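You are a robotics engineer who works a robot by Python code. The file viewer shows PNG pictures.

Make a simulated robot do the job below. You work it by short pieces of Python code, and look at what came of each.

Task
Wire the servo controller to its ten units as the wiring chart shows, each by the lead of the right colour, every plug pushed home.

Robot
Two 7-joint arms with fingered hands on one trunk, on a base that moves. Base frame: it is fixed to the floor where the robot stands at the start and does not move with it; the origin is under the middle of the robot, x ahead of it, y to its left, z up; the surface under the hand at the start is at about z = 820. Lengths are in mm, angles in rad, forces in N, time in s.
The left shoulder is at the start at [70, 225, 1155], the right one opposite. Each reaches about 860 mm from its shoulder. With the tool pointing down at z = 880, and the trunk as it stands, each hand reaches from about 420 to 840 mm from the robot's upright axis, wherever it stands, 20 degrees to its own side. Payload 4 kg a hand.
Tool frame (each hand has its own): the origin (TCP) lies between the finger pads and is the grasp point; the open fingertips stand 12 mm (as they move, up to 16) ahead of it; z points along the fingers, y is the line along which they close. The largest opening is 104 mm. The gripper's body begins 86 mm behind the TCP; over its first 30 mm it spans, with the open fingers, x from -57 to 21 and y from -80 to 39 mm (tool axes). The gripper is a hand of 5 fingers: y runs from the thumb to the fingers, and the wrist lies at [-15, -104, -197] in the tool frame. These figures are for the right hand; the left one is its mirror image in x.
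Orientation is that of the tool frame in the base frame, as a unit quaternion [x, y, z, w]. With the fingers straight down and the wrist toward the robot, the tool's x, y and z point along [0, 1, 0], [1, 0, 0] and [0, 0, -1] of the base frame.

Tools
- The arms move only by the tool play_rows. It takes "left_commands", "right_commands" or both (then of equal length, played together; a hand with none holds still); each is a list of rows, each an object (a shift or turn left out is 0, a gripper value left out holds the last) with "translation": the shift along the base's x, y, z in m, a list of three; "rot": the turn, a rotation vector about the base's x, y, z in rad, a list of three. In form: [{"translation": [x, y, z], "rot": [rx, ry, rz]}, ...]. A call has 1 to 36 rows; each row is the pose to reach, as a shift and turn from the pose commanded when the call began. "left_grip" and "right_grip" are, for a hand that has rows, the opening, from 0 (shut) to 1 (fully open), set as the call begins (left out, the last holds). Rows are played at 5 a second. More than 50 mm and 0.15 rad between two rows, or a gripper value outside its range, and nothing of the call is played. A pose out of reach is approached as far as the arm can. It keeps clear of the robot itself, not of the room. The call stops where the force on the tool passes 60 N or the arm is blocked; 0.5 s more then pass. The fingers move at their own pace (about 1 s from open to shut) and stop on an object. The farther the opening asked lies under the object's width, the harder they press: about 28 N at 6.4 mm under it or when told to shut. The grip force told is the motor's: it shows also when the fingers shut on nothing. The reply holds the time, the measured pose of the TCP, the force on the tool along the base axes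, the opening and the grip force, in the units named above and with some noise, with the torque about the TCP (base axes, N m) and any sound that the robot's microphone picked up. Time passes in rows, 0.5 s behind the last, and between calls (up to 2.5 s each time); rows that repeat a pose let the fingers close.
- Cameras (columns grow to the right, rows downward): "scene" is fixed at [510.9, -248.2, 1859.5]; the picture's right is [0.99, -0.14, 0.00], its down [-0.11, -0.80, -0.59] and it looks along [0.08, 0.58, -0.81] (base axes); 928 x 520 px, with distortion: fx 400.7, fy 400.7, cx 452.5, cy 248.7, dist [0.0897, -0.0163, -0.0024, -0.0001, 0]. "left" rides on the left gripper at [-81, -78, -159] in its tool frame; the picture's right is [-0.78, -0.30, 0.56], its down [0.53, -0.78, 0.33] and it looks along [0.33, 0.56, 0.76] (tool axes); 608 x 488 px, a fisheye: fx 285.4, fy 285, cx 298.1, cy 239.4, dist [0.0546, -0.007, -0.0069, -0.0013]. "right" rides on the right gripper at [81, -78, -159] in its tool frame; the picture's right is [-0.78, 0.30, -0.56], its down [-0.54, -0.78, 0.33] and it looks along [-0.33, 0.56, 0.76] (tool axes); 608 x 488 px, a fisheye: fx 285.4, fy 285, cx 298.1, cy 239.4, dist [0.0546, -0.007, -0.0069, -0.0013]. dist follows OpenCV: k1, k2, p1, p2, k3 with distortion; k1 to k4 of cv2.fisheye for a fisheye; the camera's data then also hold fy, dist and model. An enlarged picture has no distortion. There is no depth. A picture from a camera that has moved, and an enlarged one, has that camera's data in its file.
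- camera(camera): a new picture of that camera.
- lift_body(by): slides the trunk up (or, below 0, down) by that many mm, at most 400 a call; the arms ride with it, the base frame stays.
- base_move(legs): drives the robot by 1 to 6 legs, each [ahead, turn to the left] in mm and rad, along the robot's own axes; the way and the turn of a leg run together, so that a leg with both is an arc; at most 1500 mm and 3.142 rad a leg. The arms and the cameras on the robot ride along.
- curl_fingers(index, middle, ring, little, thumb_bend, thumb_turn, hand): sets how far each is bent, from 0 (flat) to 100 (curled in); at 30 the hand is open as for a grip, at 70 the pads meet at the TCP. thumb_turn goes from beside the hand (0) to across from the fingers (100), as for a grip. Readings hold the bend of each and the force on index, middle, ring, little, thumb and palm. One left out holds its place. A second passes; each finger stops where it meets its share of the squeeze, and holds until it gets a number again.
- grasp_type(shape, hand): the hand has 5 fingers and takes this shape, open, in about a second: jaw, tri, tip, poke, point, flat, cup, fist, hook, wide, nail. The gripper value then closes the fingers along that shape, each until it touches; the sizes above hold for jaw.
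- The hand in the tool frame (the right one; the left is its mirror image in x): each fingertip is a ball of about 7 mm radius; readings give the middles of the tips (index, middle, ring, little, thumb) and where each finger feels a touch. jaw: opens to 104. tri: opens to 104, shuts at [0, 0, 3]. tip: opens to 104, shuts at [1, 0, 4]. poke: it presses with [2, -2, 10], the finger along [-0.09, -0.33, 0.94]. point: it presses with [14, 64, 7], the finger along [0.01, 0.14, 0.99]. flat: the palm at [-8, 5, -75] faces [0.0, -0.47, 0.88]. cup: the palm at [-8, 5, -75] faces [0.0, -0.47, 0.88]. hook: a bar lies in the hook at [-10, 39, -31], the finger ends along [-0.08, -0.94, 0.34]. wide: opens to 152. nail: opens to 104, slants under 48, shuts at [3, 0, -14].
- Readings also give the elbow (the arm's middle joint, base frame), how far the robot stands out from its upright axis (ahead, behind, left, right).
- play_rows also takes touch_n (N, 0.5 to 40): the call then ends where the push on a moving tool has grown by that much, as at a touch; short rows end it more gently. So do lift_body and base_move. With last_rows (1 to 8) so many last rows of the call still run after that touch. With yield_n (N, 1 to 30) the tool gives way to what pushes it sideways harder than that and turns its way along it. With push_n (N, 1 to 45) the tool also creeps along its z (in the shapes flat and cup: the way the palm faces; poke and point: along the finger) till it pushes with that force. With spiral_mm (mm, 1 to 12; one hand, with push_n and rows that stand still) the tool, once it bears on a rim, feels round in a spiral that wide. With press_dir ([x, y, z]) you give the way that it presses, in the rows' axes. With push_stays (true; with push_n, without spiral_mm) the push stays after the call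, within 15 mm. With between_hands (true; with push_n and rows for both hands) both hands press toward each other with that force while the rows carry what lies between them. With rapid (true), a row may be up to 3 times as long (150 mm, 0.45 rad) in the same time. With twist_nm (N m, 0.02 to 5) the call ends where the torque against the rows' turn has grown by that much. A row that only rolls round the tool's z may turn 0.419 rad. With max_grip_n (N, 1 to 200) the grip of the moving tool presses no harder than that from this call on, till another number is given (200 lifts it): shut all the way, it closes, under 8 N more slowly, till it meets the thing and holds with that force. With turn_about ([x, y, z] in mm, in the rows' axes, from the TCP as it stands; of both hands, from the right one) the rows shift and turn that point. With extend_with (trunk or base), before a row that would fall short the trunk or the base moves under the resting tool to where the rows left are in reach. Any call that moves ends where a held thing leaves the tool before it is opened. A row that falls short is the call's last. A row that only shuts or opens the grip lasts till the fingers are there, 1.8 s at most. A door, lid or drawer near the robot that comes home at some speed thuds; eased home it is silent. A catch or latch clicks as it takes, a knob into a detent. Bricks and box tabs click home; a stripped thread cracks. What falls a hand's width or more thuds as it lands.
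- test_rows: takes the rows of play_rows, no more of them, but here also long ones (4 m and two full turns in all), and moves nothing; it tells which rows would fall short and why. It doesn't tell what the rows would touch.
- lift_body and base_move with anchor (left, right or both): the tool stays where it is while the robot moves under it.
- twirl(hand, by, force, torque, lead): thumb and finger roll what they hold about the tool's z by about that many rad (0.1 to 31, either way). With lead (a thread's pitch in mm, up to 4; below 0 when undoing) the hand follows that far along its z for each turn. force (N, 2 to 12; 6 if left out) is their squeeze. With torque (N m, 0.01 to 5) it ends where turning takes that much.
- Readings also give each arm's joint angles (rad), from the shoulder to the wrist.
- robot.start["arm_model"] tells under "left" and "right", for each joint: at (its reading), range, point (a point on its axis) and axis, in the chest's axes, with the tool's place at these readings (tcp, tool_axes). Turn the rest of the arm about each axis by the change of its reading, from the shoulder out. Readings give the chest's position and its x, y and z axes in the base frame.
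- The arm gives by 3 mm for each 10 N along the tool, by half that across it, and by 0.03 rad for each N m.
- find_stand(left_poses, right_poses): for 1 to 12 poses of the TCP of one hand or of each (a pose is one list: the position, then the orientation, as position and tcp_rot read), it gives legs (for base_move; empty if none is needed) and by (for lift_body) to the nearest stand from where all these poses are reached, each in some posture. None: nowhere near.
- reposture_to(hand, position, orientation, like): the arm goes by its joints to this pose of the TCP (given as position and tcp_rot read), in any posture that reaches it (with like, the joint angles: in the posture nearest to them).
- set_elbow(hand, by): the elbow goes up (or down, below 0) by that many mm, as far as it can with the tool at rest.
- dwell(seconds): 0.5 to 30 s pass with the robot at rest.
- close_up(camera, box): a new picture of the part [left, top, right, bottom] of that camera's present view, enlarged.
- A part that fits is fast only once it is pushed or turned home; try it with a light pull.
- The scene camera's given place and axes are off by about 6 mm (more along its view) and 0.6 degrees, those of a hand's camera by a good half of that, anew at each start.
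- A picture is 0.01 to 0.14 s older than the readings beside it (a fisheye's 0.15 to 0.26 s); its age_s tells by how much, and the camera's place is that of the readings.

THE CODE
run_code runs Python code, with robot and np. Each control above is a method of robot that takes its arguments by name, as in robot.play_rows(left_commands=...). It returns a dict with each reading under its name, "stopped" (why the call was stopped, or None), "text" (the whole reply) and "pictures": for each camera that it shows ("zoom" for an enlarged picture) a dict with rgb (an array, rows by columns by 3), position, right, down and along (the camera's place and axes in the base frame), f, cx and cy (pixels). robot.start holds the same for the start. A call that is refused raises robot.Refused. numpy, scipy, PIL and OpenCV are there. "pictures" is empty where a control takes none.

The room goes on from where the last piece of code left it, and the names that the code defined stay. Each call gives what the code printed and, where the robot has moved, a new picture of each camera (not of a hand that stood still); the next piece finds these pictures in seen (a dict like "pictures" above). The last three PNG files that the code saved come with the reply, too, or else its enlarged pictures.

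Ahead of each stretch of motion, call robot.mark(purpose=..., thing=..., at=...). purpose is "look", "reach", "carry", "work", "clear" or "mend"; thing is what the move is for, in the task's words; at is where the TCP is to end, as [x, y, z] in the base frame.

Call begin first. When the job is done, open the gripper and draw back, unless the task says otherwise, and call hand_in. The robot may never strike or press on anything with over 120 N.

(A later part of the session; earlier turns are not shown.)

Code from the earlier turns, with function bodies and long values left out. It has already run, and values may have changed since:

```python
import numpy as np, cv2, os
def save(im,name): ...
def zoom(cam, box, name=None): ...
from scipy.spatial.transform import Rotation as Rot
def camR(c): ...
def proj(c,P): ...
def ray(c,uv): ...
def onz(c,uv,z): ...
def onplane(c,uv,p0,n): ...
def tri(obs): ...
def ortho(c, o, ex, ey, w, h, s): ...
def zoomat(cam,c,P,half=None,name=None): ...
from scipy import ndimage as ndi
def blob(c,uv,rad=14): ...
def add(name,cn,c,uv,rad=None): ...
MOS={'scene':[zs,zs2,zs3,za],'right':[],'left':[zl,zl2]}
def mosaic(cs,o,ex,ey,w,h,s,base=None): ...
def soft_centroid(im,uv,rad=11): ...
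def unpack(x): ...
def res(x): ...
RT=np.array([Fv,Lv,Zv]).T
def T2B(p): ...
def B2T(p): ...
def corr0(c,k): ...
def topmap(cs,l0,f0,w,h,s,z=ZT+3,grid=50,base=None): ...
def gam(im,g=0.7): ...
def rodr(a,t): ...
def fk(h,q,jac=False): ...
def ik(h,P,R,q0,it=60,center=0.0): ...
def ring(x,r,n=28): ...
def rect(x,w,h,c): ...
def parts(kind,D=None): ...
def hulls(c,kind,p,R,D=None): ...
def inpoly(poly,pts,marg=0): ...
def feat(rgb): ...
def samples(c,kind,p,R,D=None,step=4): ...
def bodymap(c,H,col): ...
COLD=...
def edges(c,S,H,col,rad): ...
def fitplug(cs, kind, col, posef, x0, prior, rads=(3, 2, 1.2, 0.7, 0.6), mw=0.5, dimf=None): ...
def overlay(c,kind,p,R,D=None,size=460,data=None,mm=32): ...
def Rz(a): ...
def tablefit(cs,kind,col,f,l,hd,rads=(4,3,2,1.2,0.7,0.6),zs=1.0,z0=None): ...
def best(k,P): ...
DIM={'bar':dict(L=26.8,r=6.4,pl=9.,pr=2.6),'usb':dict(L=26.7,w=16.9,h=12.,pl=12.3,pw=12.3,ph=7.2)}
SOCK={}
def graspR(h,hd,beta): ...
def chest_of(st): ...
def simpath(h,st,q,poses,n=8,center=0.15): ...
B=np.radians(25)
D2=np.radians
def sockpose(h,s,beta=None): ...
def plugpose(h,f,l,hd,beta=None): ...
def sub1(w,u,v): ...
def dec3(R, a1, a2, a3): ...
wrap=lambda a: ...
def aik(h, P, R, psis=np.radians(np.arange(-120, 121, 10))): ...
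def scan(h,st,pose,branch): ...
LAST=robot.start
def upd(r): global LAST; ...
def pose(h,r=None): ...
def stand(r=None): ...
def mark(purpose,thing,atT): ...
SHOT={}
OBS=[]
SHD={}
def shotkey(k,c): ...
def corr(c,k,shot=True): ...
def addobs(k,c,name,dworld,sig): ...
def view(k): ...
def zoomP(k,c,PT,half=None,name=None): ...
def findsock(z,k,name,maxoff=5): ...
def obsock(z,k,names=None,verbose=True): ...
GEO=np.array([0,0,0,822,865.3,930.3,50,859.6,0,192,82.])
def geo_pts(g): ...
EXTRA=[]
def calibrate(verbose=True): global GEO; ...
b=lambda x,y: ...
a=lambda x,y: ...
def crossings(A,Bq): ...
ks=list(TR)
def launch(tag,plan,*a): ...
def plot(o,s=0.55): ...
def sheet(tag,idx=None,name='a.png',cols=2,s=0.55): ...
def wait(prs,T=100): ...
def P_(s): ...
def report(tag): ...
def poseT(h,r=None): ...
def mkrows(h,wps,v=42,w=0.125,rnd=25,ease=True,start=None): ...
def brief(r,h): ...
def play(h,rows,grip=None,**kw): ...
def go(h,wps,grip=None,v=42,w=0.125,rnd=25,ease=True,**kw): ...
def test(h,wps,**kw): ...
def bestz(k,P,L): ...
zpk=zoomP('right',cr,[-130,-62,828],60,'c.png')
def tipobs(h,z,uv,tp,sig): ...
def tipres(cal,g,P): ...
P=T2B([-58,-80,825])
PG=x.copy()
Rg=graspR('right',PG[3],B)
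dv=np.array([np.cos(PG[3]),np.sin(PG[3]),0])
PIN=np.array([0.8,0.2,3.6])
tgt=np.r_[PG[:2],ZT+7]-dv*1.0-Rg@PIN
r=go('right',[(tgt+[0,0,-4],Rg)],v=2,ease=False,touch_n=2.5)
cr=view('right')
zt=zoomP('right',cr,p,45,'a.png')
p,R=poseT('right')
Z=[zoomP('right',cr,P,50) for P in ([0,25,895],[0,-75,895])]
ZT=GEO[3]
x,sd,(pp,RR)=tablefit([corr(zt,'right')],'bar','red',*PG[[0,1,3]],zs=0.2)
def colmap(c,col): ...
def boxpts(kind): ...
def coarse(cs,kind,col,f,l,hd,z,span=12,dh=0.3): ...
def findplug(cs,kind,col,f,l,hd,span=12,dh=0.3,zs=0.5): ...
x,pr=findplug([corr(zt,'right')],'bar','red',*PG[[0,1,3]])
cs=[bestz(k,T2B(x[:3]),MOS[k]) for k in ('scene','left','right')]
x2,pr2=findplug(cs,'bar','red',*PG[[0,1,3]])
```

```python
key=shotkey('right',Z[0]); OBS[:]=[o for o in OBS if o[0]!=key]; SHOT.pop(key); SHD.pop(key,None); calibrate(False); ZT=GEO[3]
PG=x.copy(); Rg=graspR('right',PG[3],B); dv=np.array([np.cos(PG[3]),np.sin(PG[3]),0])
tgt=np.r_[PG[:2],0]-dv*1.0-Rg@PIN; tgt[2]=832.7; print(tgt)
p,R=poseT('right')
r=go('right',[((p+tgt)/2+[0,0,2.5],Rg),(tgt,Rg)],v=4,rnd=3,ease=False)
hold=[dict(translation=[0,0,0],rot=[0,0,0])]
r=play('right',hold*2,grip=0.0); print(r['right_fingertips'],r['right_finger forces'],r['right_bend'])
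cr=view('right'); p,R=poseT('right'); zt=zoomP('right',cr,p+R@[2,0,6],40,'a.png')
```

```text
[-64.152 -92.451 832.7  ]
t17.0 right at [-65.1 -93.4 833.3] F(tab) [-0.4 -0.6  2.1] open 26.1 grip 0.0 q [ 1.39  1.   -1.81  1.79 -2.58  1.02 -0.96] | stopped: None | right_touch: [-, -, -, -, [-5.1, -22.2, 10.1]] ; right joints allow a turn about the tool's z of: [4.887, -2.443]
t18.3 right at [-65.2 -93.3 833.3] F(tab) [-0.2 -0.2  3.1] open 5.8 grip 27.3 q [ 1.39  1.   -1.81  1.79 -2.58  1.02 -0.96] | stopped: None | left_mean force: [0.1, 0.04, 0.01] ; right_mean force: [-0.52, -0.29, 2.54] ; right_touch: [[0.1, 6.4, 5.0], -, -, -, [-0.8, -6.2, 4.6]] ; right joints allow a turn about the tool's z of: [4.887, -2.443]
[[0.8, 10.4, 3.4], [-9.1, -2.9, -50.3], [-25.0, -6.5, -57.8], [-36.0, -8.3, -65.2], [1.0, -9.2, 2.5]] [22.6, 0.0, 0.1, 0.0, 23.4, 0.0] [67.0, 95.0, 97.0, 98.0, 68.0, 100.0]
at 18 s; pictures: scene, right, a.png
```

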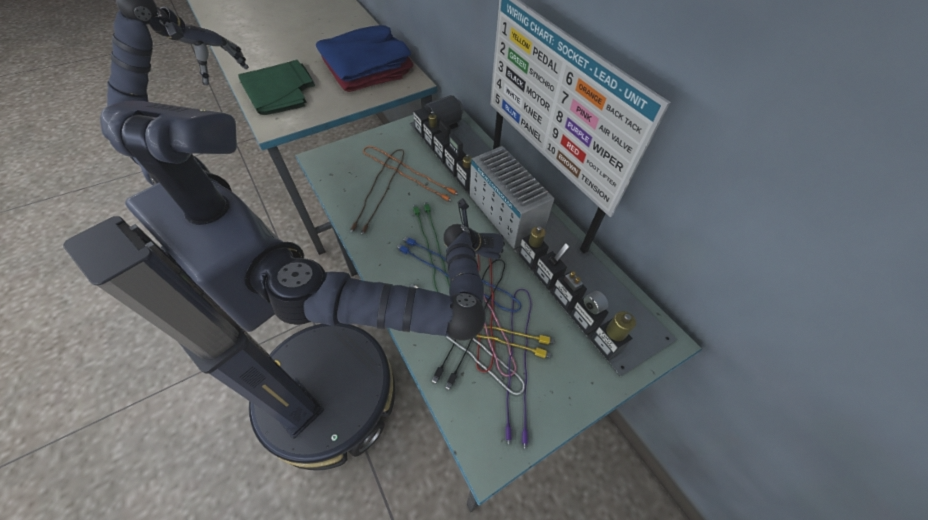

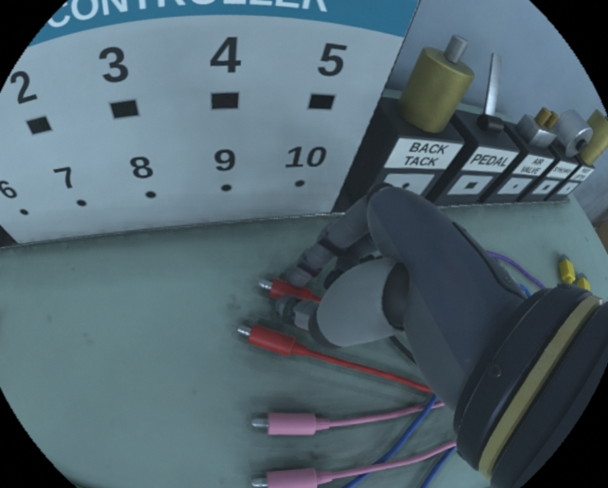

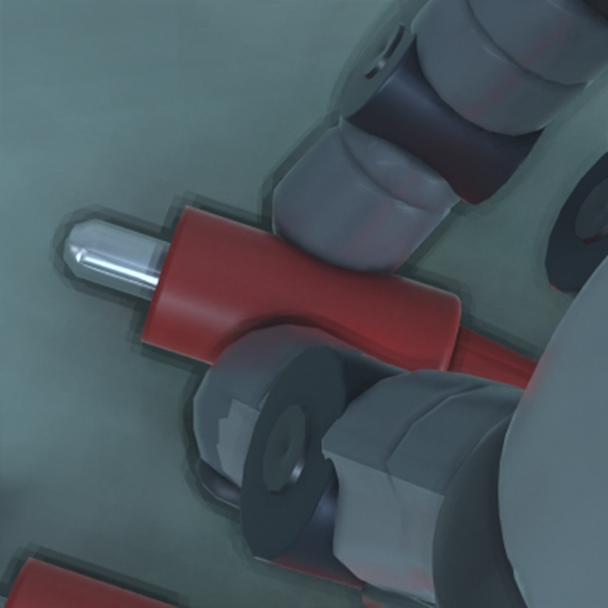

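```python
def occmask(c,h,extra=()):
    p,R=poseT(h); tp=np.array(LAST[h+'_fingertips']); m=np.zeros(c['rgb'].shape[:2],np.uint8); sx=1 if h=='right' else -1
    th,ix=tp[4],tp[0]
    ch=[(th+[0,-3,0],8.3,th+[0,-12,-19],11),(th+[0,-12,-19],11,th+[-2*sx,-24,-45],12),(th+[-2*sx,-26,-52],15,th+[-8*sx,-36,-75],22),(ix+[0,2,0],7.8,ix+[0,16,-15],9)]
    for a,ra,b_,rb in ch:
        for t in np.linspace(0,1,8):
            P=T2B(p+R@(a*(1-t)+b_*t)); uv=proj(c,P); rr=(ra*(1-t)+rb*t)*c['f']/np.dot(P-c['position'],c['along'])
            if np.abs(uv).max()<1e4: cv2.circle(m,tuple(int(v) for v in uv.round()),int(rr),1,-1)
    return m>0
def Rplug0(h,beta): return graspR(h,0,beta).T     # plug axes in the tool frame, as picked
def inhand(h,cs,kind,col,x0=None,beta=None,rads=(3,2,1.2,0.7,0.6),show='a.png',ysig=0.6):
    beta=B if beta is None else beta; p,R=poseT(h); R0=Rplug0(h,beta); tp=np.array(LAST[h+'_fingertips']); mid=(tp[0]+tp[4])/2
    tc=LAST.get(h+'_touch')
    def loc(x): return x[:3],R0@Rz(x[3])@rodr([0,1,0],x[4])@rodr([1,0,0],x[5])
    def posef(x):
        c_,Rl=loc(x); Rw=RT@R@Rl; return T2B(p+R@c_)+Rw[:,0]*DIM[kind]['L']/2,Rw
    for c in cs:
        if c['cam']==h: c['occ']=occmask(c,h)
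    xi=np.array(x0 if x0 is not None else np.r_[mid+R0@[1,0,-2.5],0,0,0])
    def prior(x):
        c_,Rl=loc(x); q=Rl.T@(mid-c_)
        return np.array([q[0]/8,q[1]/ysig,(q[2]-2)/3,x[3]/0.2,x[4]/0.25,x[5]/(0.15 if kind=='usb' else 1e-3)])
    x,sd,data=fitplug(cs,kind,col,posef,xi,prior,rads)
    c_,Rl=loc(x); print('in hand: centre',c_.round(2),'pinch in plug',(Rl.T@(mid-c_)).round(1),'yaw pitch roll',np.degrees(x[3:]).round(1),'sd',sd[:3].round(2),np.degrees(sd[3:]).round(1))
    ims=[]
    for c in cs:
        c2=dict(c)
        if c.get('occ') is not None:
            e=c['occ']^ndi.binary_erosion(c['occ']); c2['rgb']=c['rgb'].copy(); c2['rgb'][e]=(255,0,255)
        ims.append(overlay(c2,kind,*posef(x),size=520,mm=28))
    if show: save(np.hstack(ims),show)
    return dict(x=x,c=c_,R=Rl,kind=kind,col=col,beta=beta,ims=ims)
def tool_for(H,sock,gap,off=(0,0)):
    # tool pose that puts the plug's tip gap mm before the socket's face, along its axis
    Rs=Rz(GEO[2]); D=DIM[H['kind']]; Rl=H['R']
    if H['kind']=='bar':
        a=Rl[:,0]; y=H.get('y',np.array([0,1.,0])*np.sign(Rl[1,1])); y=y-a*(a@y); y/=np.linalg.norm(y); Rl=np.array([a,y,np.cross(a,y)]).T
    Rt=Rs@Rl.T; ctr=SOCK[sock]+Rs@[-(gap+D['pl']+D['L']/2),off[0],off[1]]
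    return ctr-Rt@H['c'],Rt
def plugnow(h,H):
    p,R=poseT(h); Rp=R@H['R']; D=DIM[H['kind']]; return p+R@H['c']+Rp[:,0]*(D['L']/2+D['pl']),Rp
H=inhand('right',[corr(zt,'right')],'bar','red',show='b.png')
p,R=poseT('right'); Pt,Rt=tool_for(H,'9',14); print(Pt)
mark('carry',"red lead's plug to socket 9",Pt)
r=go('right',[(p+[0,0,22],R),(Pt+[-10,0,0],Rt),(Pt,Rt)],v=20,w=0.11,rnd=15)
cr=view('right'); p,R=poseT('right'); zt=zoomP('right',cr,p+R@[12,0,10],48,'c.png')
H=inhand('right',[corr(zt,'right')],'bar','red',H['x']); print(plugnow('right',H)[0]-SOCK['9'])
```

```text
in hand: centre [-0.08  0.19 10.93] pinch in plug [-2.5 -0.4  7.6] yaw pitch roll [ 0.7  0.1 -0. ] sd [0.28 0.29 0.6 ] [0.6 1.2 0.1]
[-40.67  -53.342 872.571]
t19.9 right at [-60.8 -86.6 856. ] F(tab) [ 1.  -0.8  0.5] open 0.1 grip 17.0 q [ 1.41  0.93 -1.76  1.8  -2.54  1.25 -0.83] | stopped: stopped in row 5 (right hand): the held thing left the tool; the commanded pose is now the measured one | right joints allow a turn about the tool's z of: [4.538, -2.443] ; stopped in row 5 (right hand): the held thing left the tool; the commanded pose is now the measured one
in hand: centre [ 0.07 -0.42  3.76] pinch in plug [-0.1  0.2 -0.3] yaw pitch roll [-6.5 -4.1 -0. ] sd [1.01 0.54 1.07] [ 5.5 12.5  0.1]
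[-43.851 -16.222  -8.329]
at 20 s; pictures: scene, right, b.png, c.png, a.png
```

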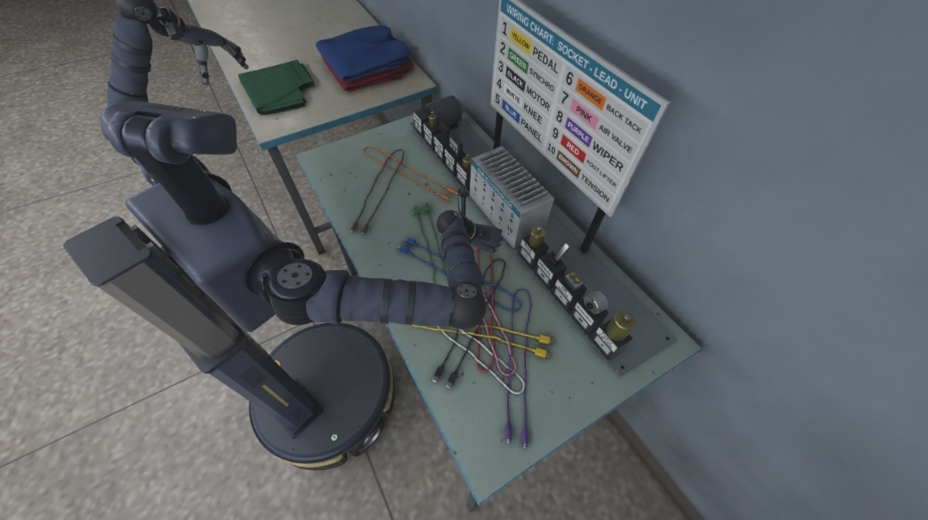

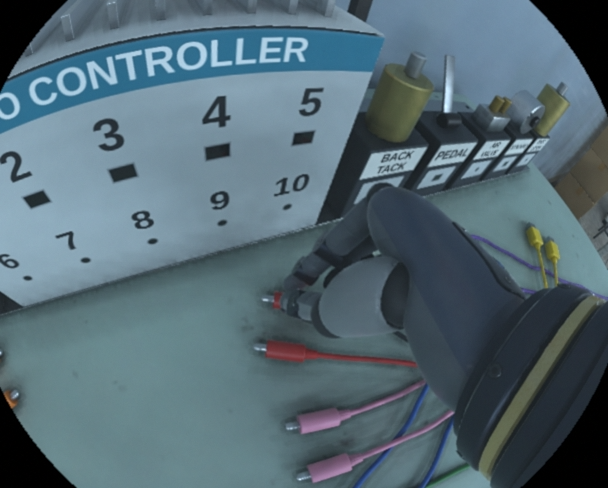

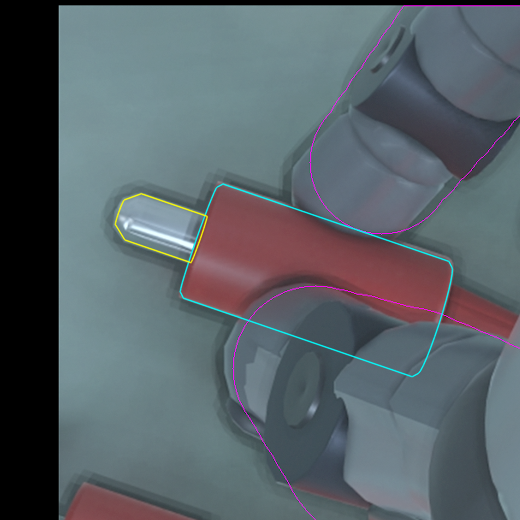

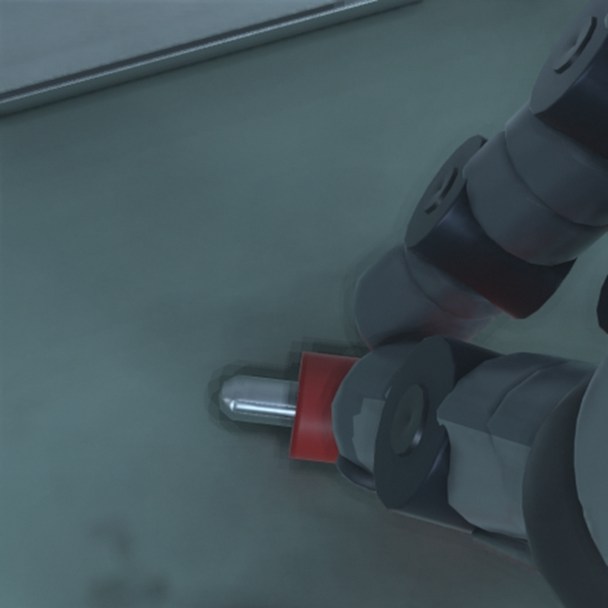

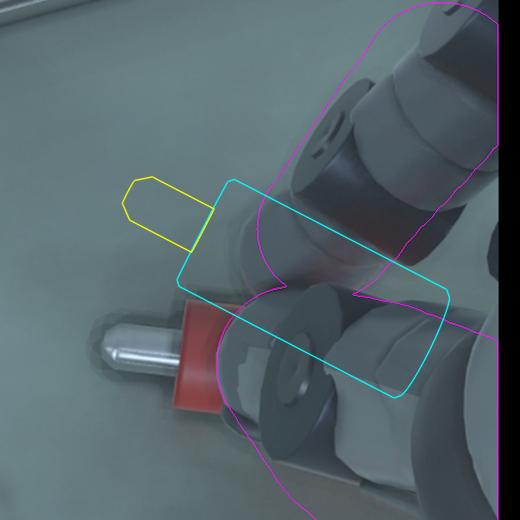

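```python
c=corr(zt,'right'); c['occ']=occmask(c,'right')
x,sd,pr=tablefit([c],'bar','red',-62.5,-88,1.0,rads=(5,4,3,2,1.2,.7)); print(x,sd); save(overlay(c,'bar',*pr),'a.png')
print(np.degrees(Rot.from_matrix(poseT('right')[1]@graspR('right',0,B).T).as_rotvec()))
PG=x.copy(); B=D2(15); Rg=graspR('right',PG[3],B)
mark('mend',"red lead's plug",[PG[0],PG[1],830])
r=upd(robot.grasp_type(shape='nail',hand='right')); print(r['right_fingertips'],r['right_bend'],r['right_opening'])
r=go('right',[(np.r_[PG[:2],846],Rg)],grip=24/104,v=10,w=0.06); print(r['right_fingertips'],r['right_bend'])
cr=view('right'); p,R=poseT('right'); zt=zoomP('right',cr,p+R@[2,0,0],55,'b.png')
```

```text
[-59.685 -87.167 824.879   1.072   0.035   0.   ] [0.287 0.214 0.845 0.013 0.02  0.001]
[-0.065 -0.245 49.067]
[[0.0, 57.1, 3.2], [-7.9, -3.8, -46.9], [-25.0, -6.7, -56.3], [-35.9, -8.2, -62.6], [0.4, -55.4, 3.8]] [32.0, 93.0, 95.0, 97.0, 32.0, 100.0] 93.4
t23.0 right at [-59.9 -86.2 846. ] F(tab) [ 0.2 -0.3  0.2] open 23.1 grip 0.2 q [ 1.46  0.9  -1.8   1.71 -2.42  1.18 -1.15] | stopped: None | right joints allow a turn about the tool's z of: [4.887, -1.222]
[[3.0, 17.2, -14.0], [-8.5, -4.8, -48.2], [-25.0, -6.7, -56.3], [-35.8, -7.9, -62.3], [2.2, -19.5, -14.7]] [72.0, 94.0, 95.0, 96.0, 50.0, 100.0]
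at 23 s; pictures: scene, right, a.png, b.png
```

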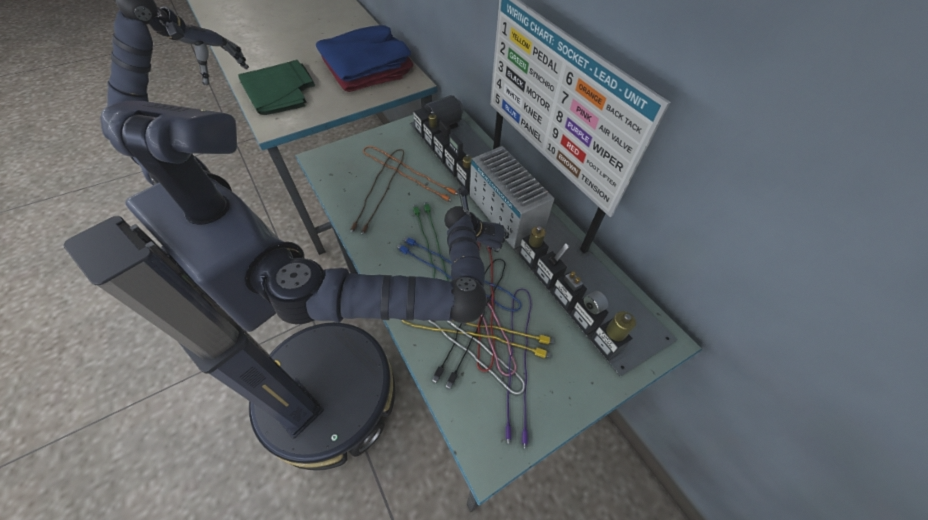

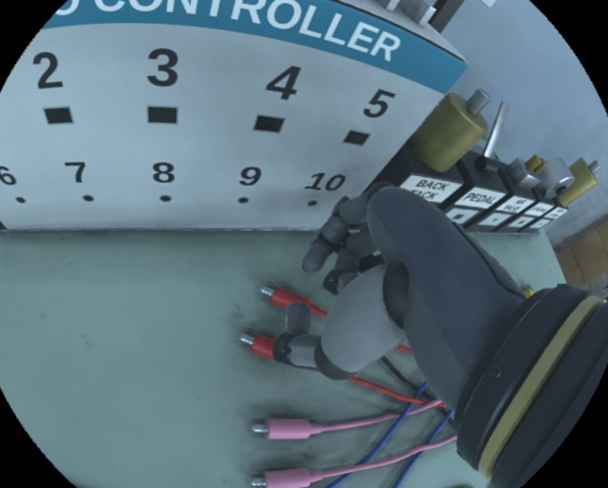

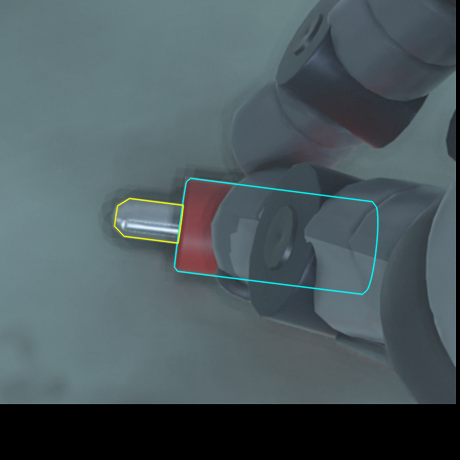

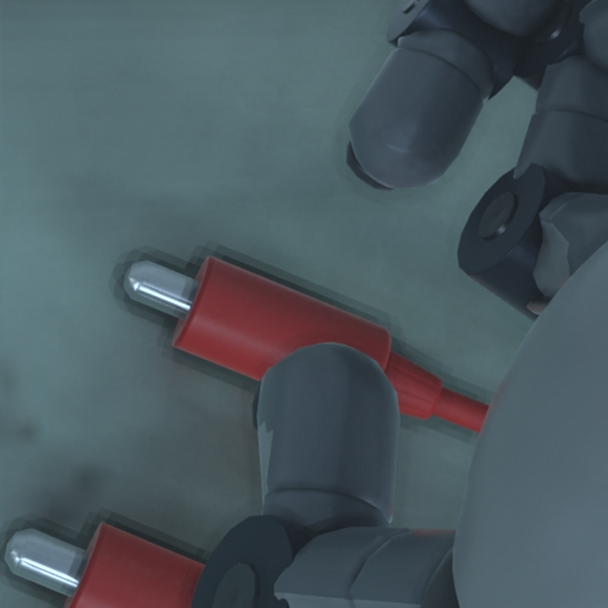

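```python
c=corr(zt,'right'); p,R=poseT('right')
def intool(c,uv,x,h='right'):
    p,R=poseT(h); return R.T@(B2T(onplane(c,uv,T2B(p+R@[x,0,0]),RT@R[:,0]))-p)
for n,uv,xx in [('thumb tip',(328,408),2.2),('index tip',(405,137),3),('thumb IP',(237,595),11),('index DIP',(412,8),12),('middle joint',(497,212),-1),('index nail',(350,160),9),('thumb nail',(256,410),8)]: print(n,intool(c,uv,xx).round(1))
z2_=zoomP('right',cr,p+R@[-10,20,-40],70,'a.png')
cs_=view('scene'); zs_=zoomP('scene',cs_,p+[0,0,40],50,'b.png')
c['occ']=None
x,pr=findplug([c],'bar','red',*PG[[0,1,3]],span=5); x2,pr2=findplug([c],'bar','red',-93.5,-70,1.05,span=5)
Z=[zoomP('right',cr,P,50) for P in ([0,25,895],[0,-75,895])]
for z in Z: obsock(z,'right')
```

```text
thumb tip [  2.2 -17.4 -13.8]
index tip [  3.   17.7 -13.8]
thumb IP [ 11.  -41.7 -23.6]
index DIP [ 12.   28.  -22.4]
middle joint [ -1.    4.4 -31.2]
index nail [  9.   10.9 -13.5]
thumb nail [  8.  -19.7  -9. ]
red score 0.76 [-59.  -88.9 824.7] hd 60.4 pitch 3.9 roll -0.0
red score 0.41 [-91.7 -69.9 825.3] hd 60.2 pitch 2.6 roll 0.0
right 7 [1.36 0.21 6.75 6.62]
right 10 [0.68 0.45 6.75 6.5 ]
at 23 s; pictures: a.png, b.png
```

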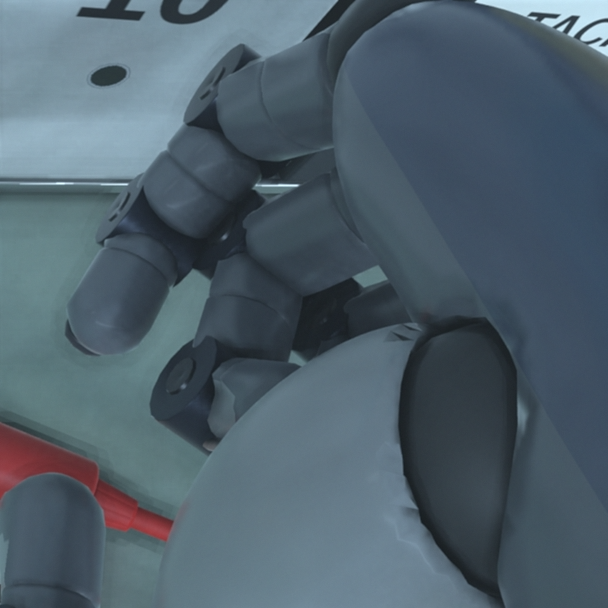

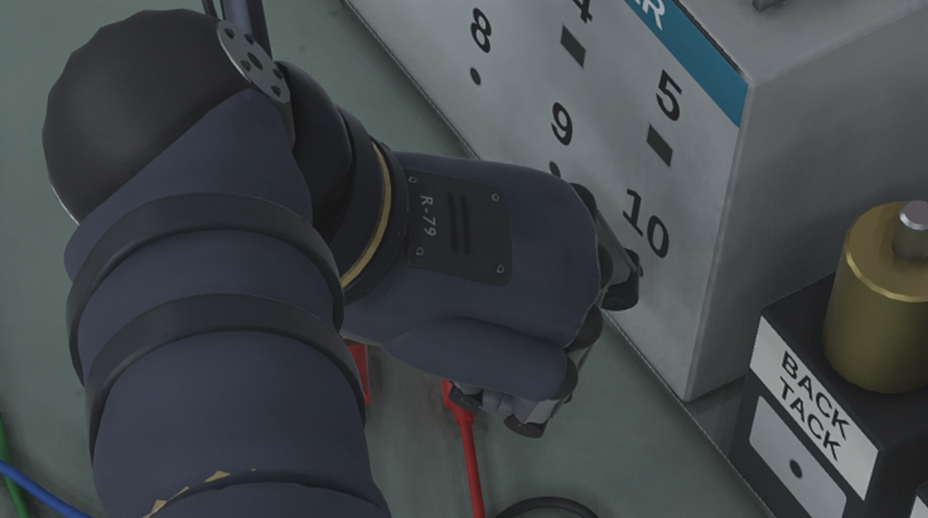

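```python
src=open('rope/sim.py').read()
src=src.replace("ks=list(ND)","ks=[k for k in ND if k not in ('orange','brown','green')]").replace("reshape(10,N,3)","reshape(len(ks),N,3)").replace('iterations="12" ls_iterations="20"','iterations="8" ls_iterations="15" cone="elliptic" impratio="20"').replace("mu=0.5,kb=0.25","mu=0.6,kb=0.12")
open('rope/sim.py','w').write(src)
ks10=ks; ks=[k for k in ks10 if k not in ('orange','brown','green')]
PLANS={'C':P_('red1:FOOT red0:9 pink1:AIR pink0:7 purple0:8 black1:MOTOR black0:3 purple1:WIPER white0:KNEE white1:4 blue0:PANEL blue1:5 yellow1:PEDAL yellow0:1'),
'D':P_('red1:9 pink1:7 purple0:8 black1:MOTOR purple1:WIPER white0:KNEE blue0:PANEL black0:3 white1:4 blue1:5 yellow0:1 red0:FOOT pink0:AIR yellow1:PEDAL')}
prs=[launch(t,p) for t,p in PLANS.items()]; print(wait(prs,290))
for t in PLANS: print(t,open(f'rope/{t}.log').read()[-300:]); report(t)
```

```text
False
C 
['red', 1, 'FOOT']     F=  0.2  at f  -89 l  -58 z  6 hd   53 roll   -2  clear  38 red
['red', 0, '9']        F=  0.2  at f  -56 l  -73 z  6 hd   42 roll  -18  clear  78 black
['pink', 1, 'AIR']     F=  0.2  at f -191 l  -32 z  7 hd   35 roll  -23  clear  10 blue
['pink', 0, '7']       F=  0.2  at f -148 l  -94 z  6 hd -103 roll  -22  clear   3 blue
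['purple', 0, '8']     F=  0.2  at f -324 l -581 z  6 hd  -80 roll   33  clear  25 purple
['black', 1, 'MOTOR']  F=  0.4  at f -442 l -409 z  6 hd   46 roll   -0  clear  25 black
['black', 0, '3']      F=  0.5  at f -314 l -261 z  6 hd -128 roll   -0  clear  32 white
['purple', 1, 'WIPER'] F=  0.1  at f -358 l -561 z  6 hd   14 roll -119  clear  49 purple
D 
['red', 1, '9']        F=  0.2  at f  -89 l  -58 z  6 hd   53 roll   -2  clear  38 red
['pink', 1, '7']       F=  0.2  at f -176 l  -44 z  7 hd  105 roll    5  clear  30 blue
['purple', 0, '8']     F=  0.2  at f -335 l -563 z  7 hd -111 roll    1  clear  62 purple
['black', 1, 'MOTOR']  F=  0.3  at f -357 l -429 z  6 hd -114 roll    0  clear  61 black
['purple', 1, 'WIPER'] F=  0.2  at f -291 l -615 z  7 hd  132 roll  -50  clear  48 purple
['white', 0, 'KNEE']   F=  0.2  at f -447 l  -45 z  6 hd  -37 roll    1  clear  50 white
at 23 s; pictures: none, as the robot has not moved
```

```python
print(wait(prs,295))
for t in PLANS: print(t,open(f'rope/{t}.log').read()[-300:]); report(t)
sheet('C',[1,4,5,6,7,8,10,14],'a.png'); sheet('D',[2,3,4,5,7,10,12,14],'b.png')
```

```text
True
C 
['red', 1, 'FOOT']     F=  0.2  at f  -89 l  -58 z  6 hd   53 roll   -2  clear  38 red
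['red', 0, '9']        F=  0.2  at f  -56 l  -73 z  6 hd   42 roll  -18  clear  78 black
['pink', 1, 'AIR']     F=  0.2  at f -191 l  -32 z  7 hd   35 roll  -23  clear  10 blue
['pink', 0, '7']       F=  0.2  at f -148 l  -94 z  6 hd -103 roll  -22  clear   3 blue
['purple', 0, '8']     F=  0.2  at f -324 l -581 z  6 hd  -80 roll   33  clear  25 purple
['black', 1, 'MOTOR']  F=  0.4  at f -442 l -409 z  6 hd   46 roll   -0  clear  25 black
['black', 0, '3']      F=  0.5  at f -314 l -261 z  6 hd -128 roll   -0  clear  32 white
['purple', 1, 'WIPER'] F=  0.1  at f -358 l -561 z  6 hd   14 roll -119  clear  49 purple
['white', 0, 'KNEE']   F=  0.2  at f -366 l  -26 z  6 hd   13 roll   -0  clear  53 white
['white', 1, '4']      F=  0.1  at f -286 l -270 z  6 hd  108 roll    0  clear  51 white
['blue', 0, 'PANEL']   F=  0.2  at f -324 l  180 z  6 hd  -48 roll   -0  clear  57 blue
['blue', 1, '5']       F=  0.1  at f -404 l  157 z  6 hd  -22 roll   -2  clear  53 blue
['yellow', 1, 'PEDAL'] F=  0.1  at f -136 l -455 z  7 hd  -68 roll   -1  clear   1 yellow
['yellow', 0, '1']     F=  0.1  at f -116 l -467 z  6 hd  -25 roll   -0  clear  23 red
D 
['red', 1, '9']        F=  0.2  at f  -89 l  -58 z  6 hd   53 roll   -2  clear  38 red
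['pink', 1, '7']       F=  0.2  at f -176 l  -44 z  7 hd  105 roll    5  clear  30 blue
['purple', 0, '8']     F=  0.2  at f -335 l -563 z  7 hd -111 roll    1  clear  62 purple
['black', 1, 'MOTOR']  F=  0.3  at f -357 l -429 z  6 hd -114 roll    0  clear  61 black
['purple', 1, 'WIPER'] F=  0.2  at f -291 l -615 z  7 hd  132 roll  -50  clear  48 purple
['white', 0, 'KNEE']   F=  0.2  at f -447 l  -45 z  6 hd  -37 roll    1  clear  50 white
['blue', 0, 'PANEL']   F=  0.2  at f -372 l  116 z  6 hd  -14 roll   -1  clear  58 blue
['black', 0, '3']      F=  0.3  at f -296 l -213 z  6 hd -132 roll    1  clear  32 yellow
['white', 1, '4']      F=  0.1  at f -484 l  -91 z  6 hd  -48 roll    0  clear  67 white
['blue', 1, '5']       F=  0.1  at f -322 l  238 z  6 hd  -62 roll    0  clear  52 blue
['yellow', 0, '1']     F=  0.2  at f  -59 l -424 z  7 hd  -86 roll   -2  clear 103 yellow
['red', 0, 'FOOT']     F=  0.2  at f  -27 l -139 z  6 hd  114 roll  137  clear  43 purple
['pink', 0, 'AIR']     F=  0.2  at f   -9 l  239 z  6 hd -105 roll  -27  clear  49 blue
['yellow', 1, 'PEDAL'] F=  0.1  at f -253 l -157 z  6 hd   44 roll    2  clear  42 yellow
at 23 s; pictures: a.png, b.png
```

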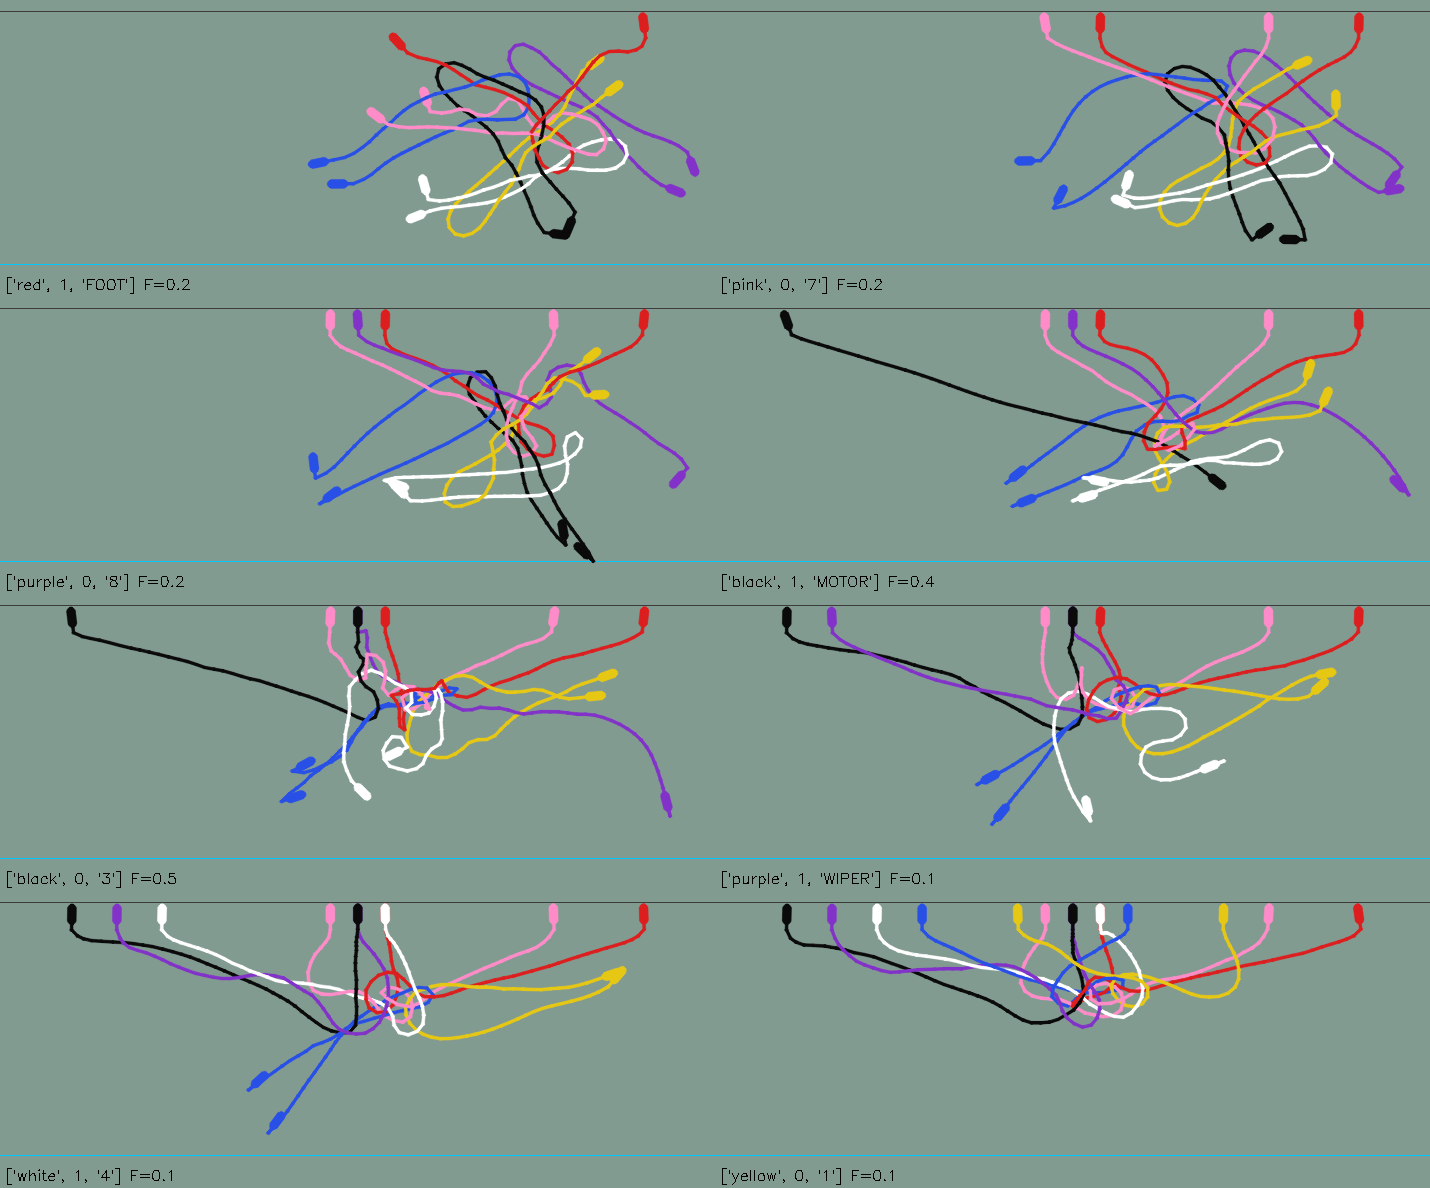

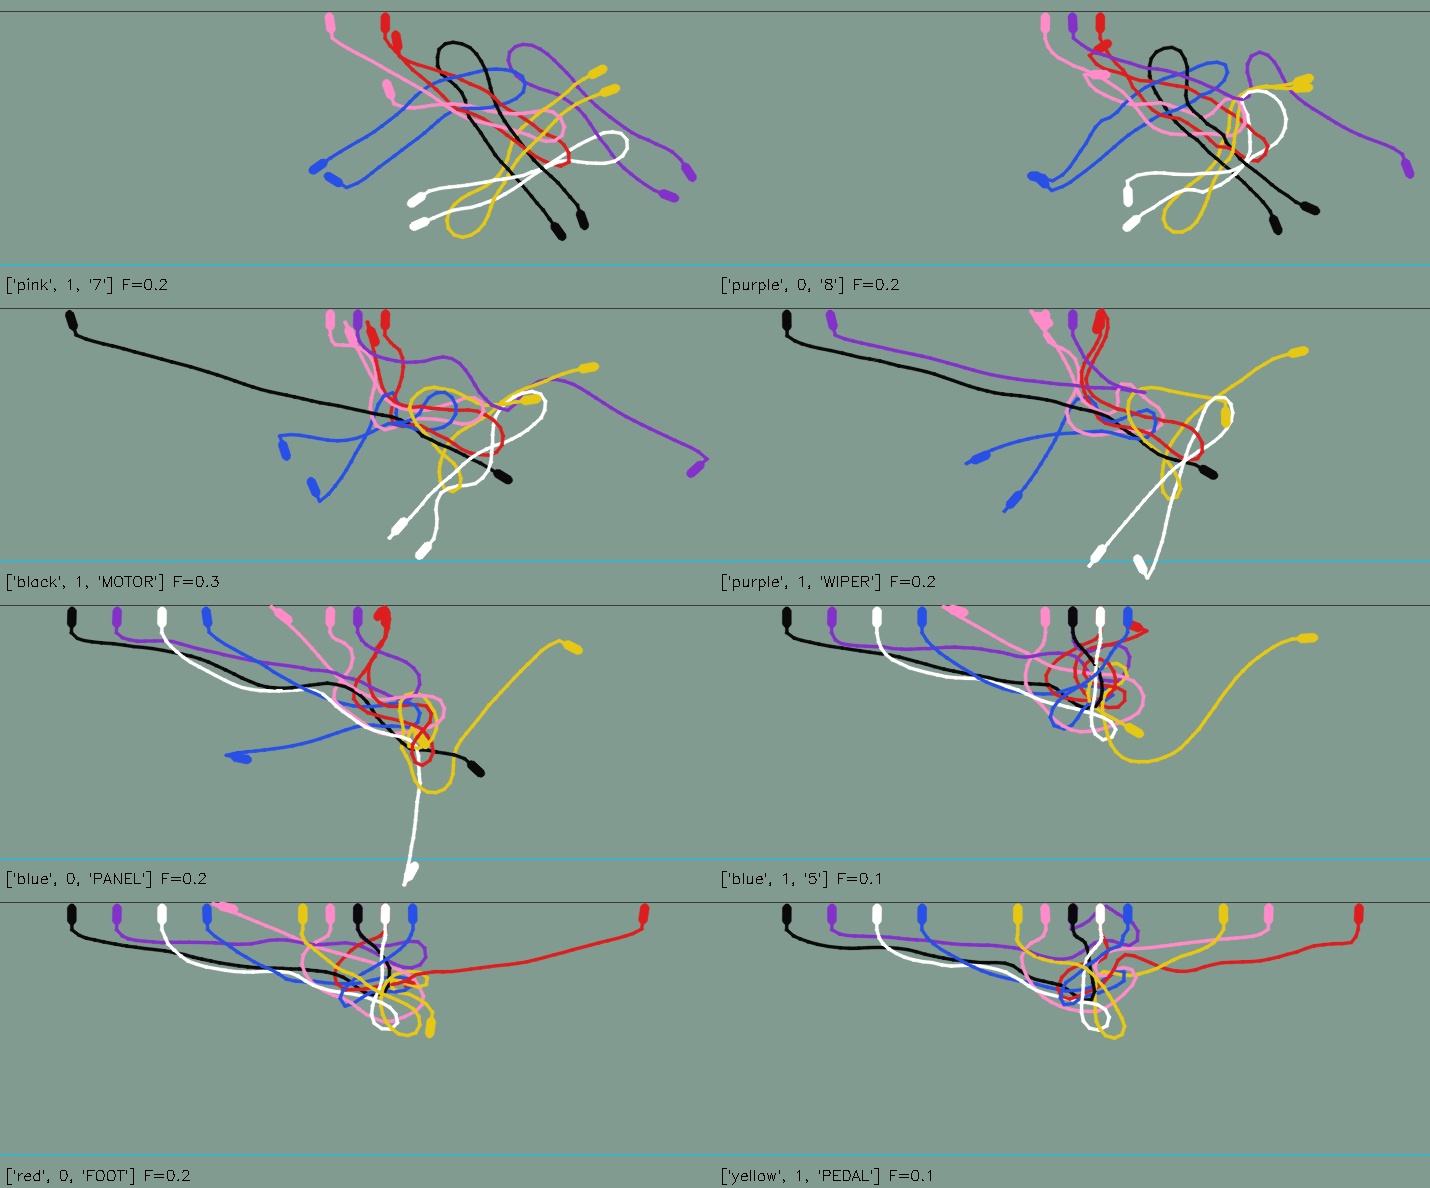

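```python
calibrate(False); ZT=GEO[3]
cs=[corr(zpk,'right')]+[bestz(k,T2B([-93,-70,825]),MOS[k]) for k in ('scene','left')]
x,pr=findplug(cs,'bar','red',-93,-70,1.05,span=4); PG=x.copy()
Rg=graspR('right',PG[3],B); dv=np.array([np.cos(PG[3]),np.sin(PG[3]),0])
PIN=np.array([2.8,0.3,-14.2])
tgt=np.r_[PG[:2],ZT+9]-dv*1.5-Rg@PIN; print(tgt)
mark('reach',"red lead's plug",tgt)
r=go('right',[(tgt+[0,0,26],Rg),(tgt+[0,0,10],Rg)],v=12,rnd=8)
cr=view('right'); p,R=poseT('right'); zt=zoomP('right',cr,p+R@[2,0,-8],48,'a.png')
x,pr=findplug([corr(zt,'right')],'bar','red',*PG[[0,1,3]],span=4); print(R.T@(x[:3]-p))
```

```text
red score 0.96 [-93.7 -70.6 825.5] hd 60.0 pitch 3.5 roll -0.0
[-94.225 -70.912 813.415]
t24.7 right at [-92.5 -71.7 823.9] F(tab) [ 0.7 -0.4  0.1] open 23.7 grip 0.0 q [ 1.4   0.89 -1.81  1.81 -2.51  1.24 -1.01] | stopped: None | right joints allow a turn about the tool's z of: [4.712, -1.92]
red score 1.00 [-91.8 -70.1 824.6] hd 60.4 pitch 2.1 roll -0.0
[ 1.822 -0.134 -0.257]
at 25 s; pictures: scene, right, a.png
```

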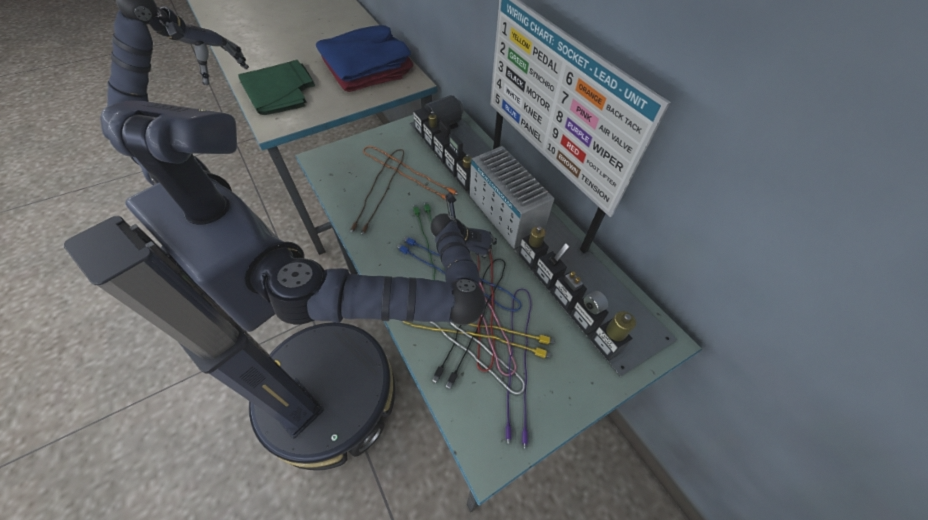

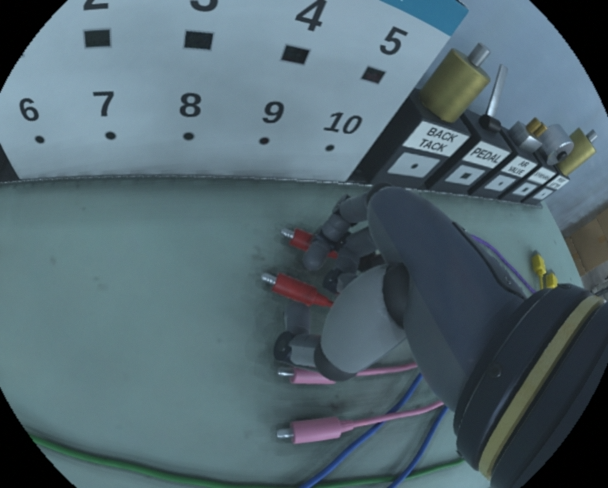

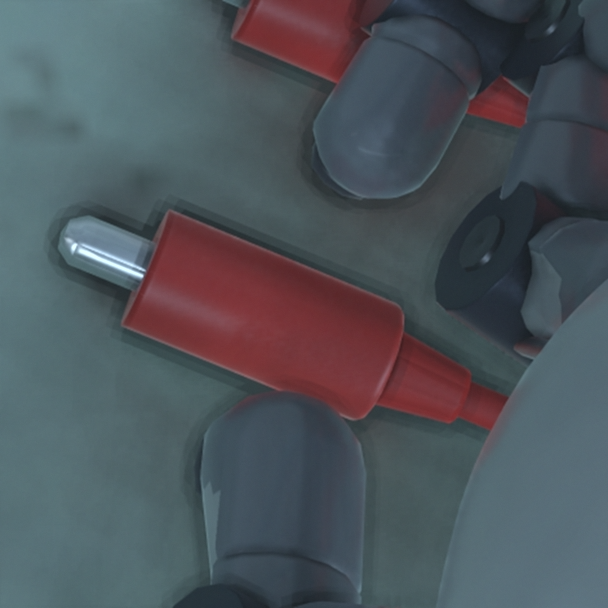

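```python
PG=x.copy(); Rg=graspR('right',PG[3],B); dv=np.array([np.cos(PG[3]),np.sin(PG[3]),0])
tgt=np.r_[PG[:2],ZT+9]-dv*1.5-Rg@PIN
r=go('right',[(tgt+[0,0,6],Rg),(tgt+[0,0,-4],Rg)],v=2,rnd=2,ease=False,touch_n=2.5)
r=play('right',hold*6,grip=0.0,max_grip_n=10,push_n=3); print(r['right_fingertips'],r['right_finger forces'],r['right_bend'])
cr=view('right'); p,R=poseT('right'); zt=zoomP('right',cr,p+R@[5,0,-12],42,'a.png')
```

```text
t26.1 right at [-92.4 -71.9 822.5] F(tab) [-0.4 -0.6  0.4] open 24.3 grip 0.1 q [ 1.4   0.88 -1.81  1.8  -2.51  1.25 -1.02] | stopped: stopped in row 3 (right hand): the force on the tool changed by as much as was asked; the commanded pose now lies on the row's line, as far along as the tool got | right_touch: [[-1.6, 37.6, -16.2], -, -, -, -] ; right joints allow a turn about the tool's z of: [4.712, -1.92] ; stopped in row 3 (right hand): the force on the tool changed by as much as was asked; the commanded pose now lies on the row's line, as far along as the tool got
t28.9 right at [-93.  -72.1 820.4] F(tab) [ 0.1 -0.3  2. ] open 5.3 grip 9.7 q [ 1.4   0.88 -1.81  1.8  -2.51  1.24 -1.02] | stopped: None | left_mean force: [-0.16, -0.06, -0.08] ; right_mean force: [0.28, -1.2, 2.92] ; right_touch: [[0.8, 4.0, -6.8], -, -, -, [-1.1, -8.6, -7.1]] ; right joints allow a turn about the tool's z of: [4.712, -1.92]
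[[4.2, 9.2, -13.3], [-8.0, -2.7, -59.3], [-25.1, -5.3, -64.6], [-37.5, -5.0, -71.3], [3.0, -14.7, -14.7]] [10.0, 0.0, 0.0, 0.0, 9.6, 0.0] [75.0, 100.0, 100.0, 100.0, 50.0, 100.0]
at 29 s; pictures: scene, right, a.png
```

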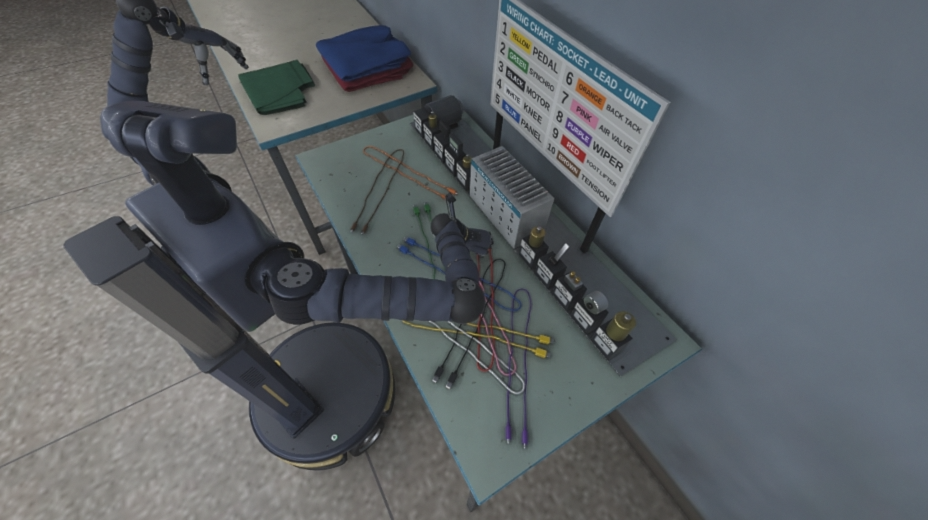

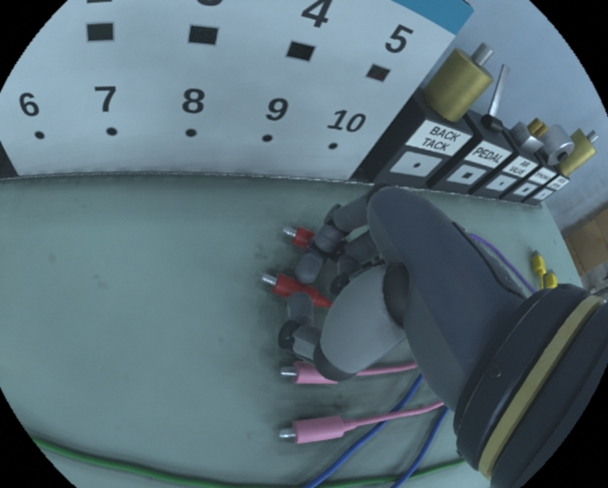

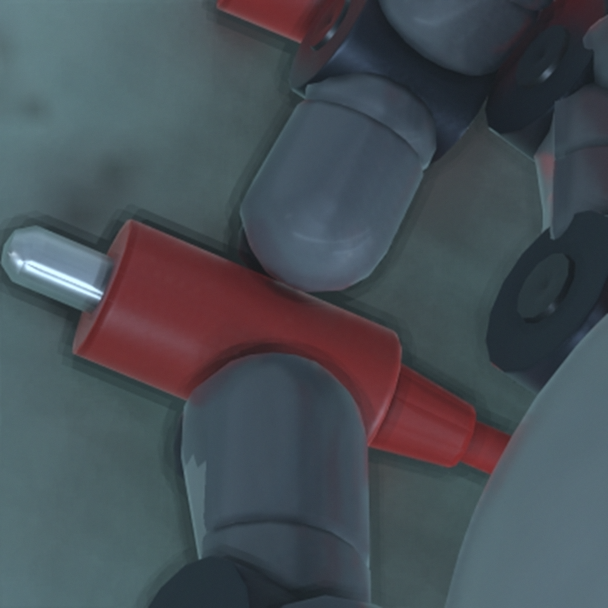

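```python
def findsock2(z,k,name):
    s0=SOCK[name].copy(); out=None
    for d in ([0,0,0],[0,0,3],[0,0,-3],[0,4,0],[0,-4,0]):
        SOCK[name]=s0+d; out=findsock(z,k,name)
        if out is not None: out=(out[0],(out[1][0]-d[1],out[1][1]-d[2])+out[1][2:]); break
    SOCK[name]=s0; return out
def obsock(z,k,names=None,verbose=True):
    s=[]
    for n in names or SOCK:
        P=T2B(SOCK[n])
        if np.dot(P-z['position'],z['along'])<30: continue
        if any(o[0]==shotkey(k,z) and o[1]==n for o in OBS): continue
        f=findsock2(z,k,n)
        if f is None: continue
        dist=np.linalg.norm(P-z['position']); addobs(k,z,n,ray(z,f[0]),0.08+0.4*dist/z['f']); s.append('%s(%.1f,%.1f)'%(n,*f[1][:2]))
    if verbose and s: print(k,' '.join(s))
Z=[zoomP('right',cr,SOCK[n],40) for n in ('6','8','10','2','4','BACK','AIR')]
for z in Z: obsock(z,'right')
EXTRA[:]=[tipres]; calibrate()
c=corr(zt,'right'); p,R=poseT('right')
for tp in np.array(LAST['right_fingertips'])[[0,4]]: P=T2B(p+R@tp); print(proj(c,P),7*c['f']/np.dot(P-c['position'],c['along']))
c['occ']=occmask(c,'right'); x,sd,pr=tablefit([c],'bar','red',*PG[[0,1,3]],zs=10); print(x,sd,R.T@(x[:3]-p)); save(overlay(c,'bar',*pr),'a.png')
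```

```text
right 6(-0.7,-0.5)
right 8(-0.5,-0.3)
right 10(-0.1,-0.2)
right 2(-0.6,-0.5)
right 4(-0.3,-0.4)
right BACK(0.0,-0.1)
right PEDAL(0.1,-0.1) AIR(0.2,-0.1) SYN(0.7,0.0) FOOT(1.2,0.1)
cost 51.8 n 116
scene [-2.974  1.687 -3.532 -3.584 -1.179  3.823] [1.705 1.529 1.007 1.018 1.319 1.116]
right [-2.635  1.192  6.87  -2.12   2.993 11.517] [0.498 0.515 1.105 0.981 0.651 0.818]
left [  4.334   1.185   0.063   1.278 -11.604   2.54 ] [1.048 0.894 1.049 1.329 1.324 0.96 ]
geo [  0.495  -4.13   -0.003 818.478 862.287 927.274  49.974 856.335  -0.116 191.917  81.959]
 sd [0.612 0.621 0.001 1.24  1.074 1.057 0.027 1.094 0.122 0.13  0.054]
shot max [0.664 0.249 0.671 1.008 1.166 1.464]
[('left', 'm3', np.float64(2.03))]
[344.946 210.328] 78.00675650134232
[290.44  457.469] 84.58833811052679
[-93.035 -67.382 824.675   1.069  -0.005  -0.   ] [0.195 0.248 0.585 0.014 0.028 0.001] [ 5.059 -2.374 -3.077]
at 29 s; pictures: a.png
```

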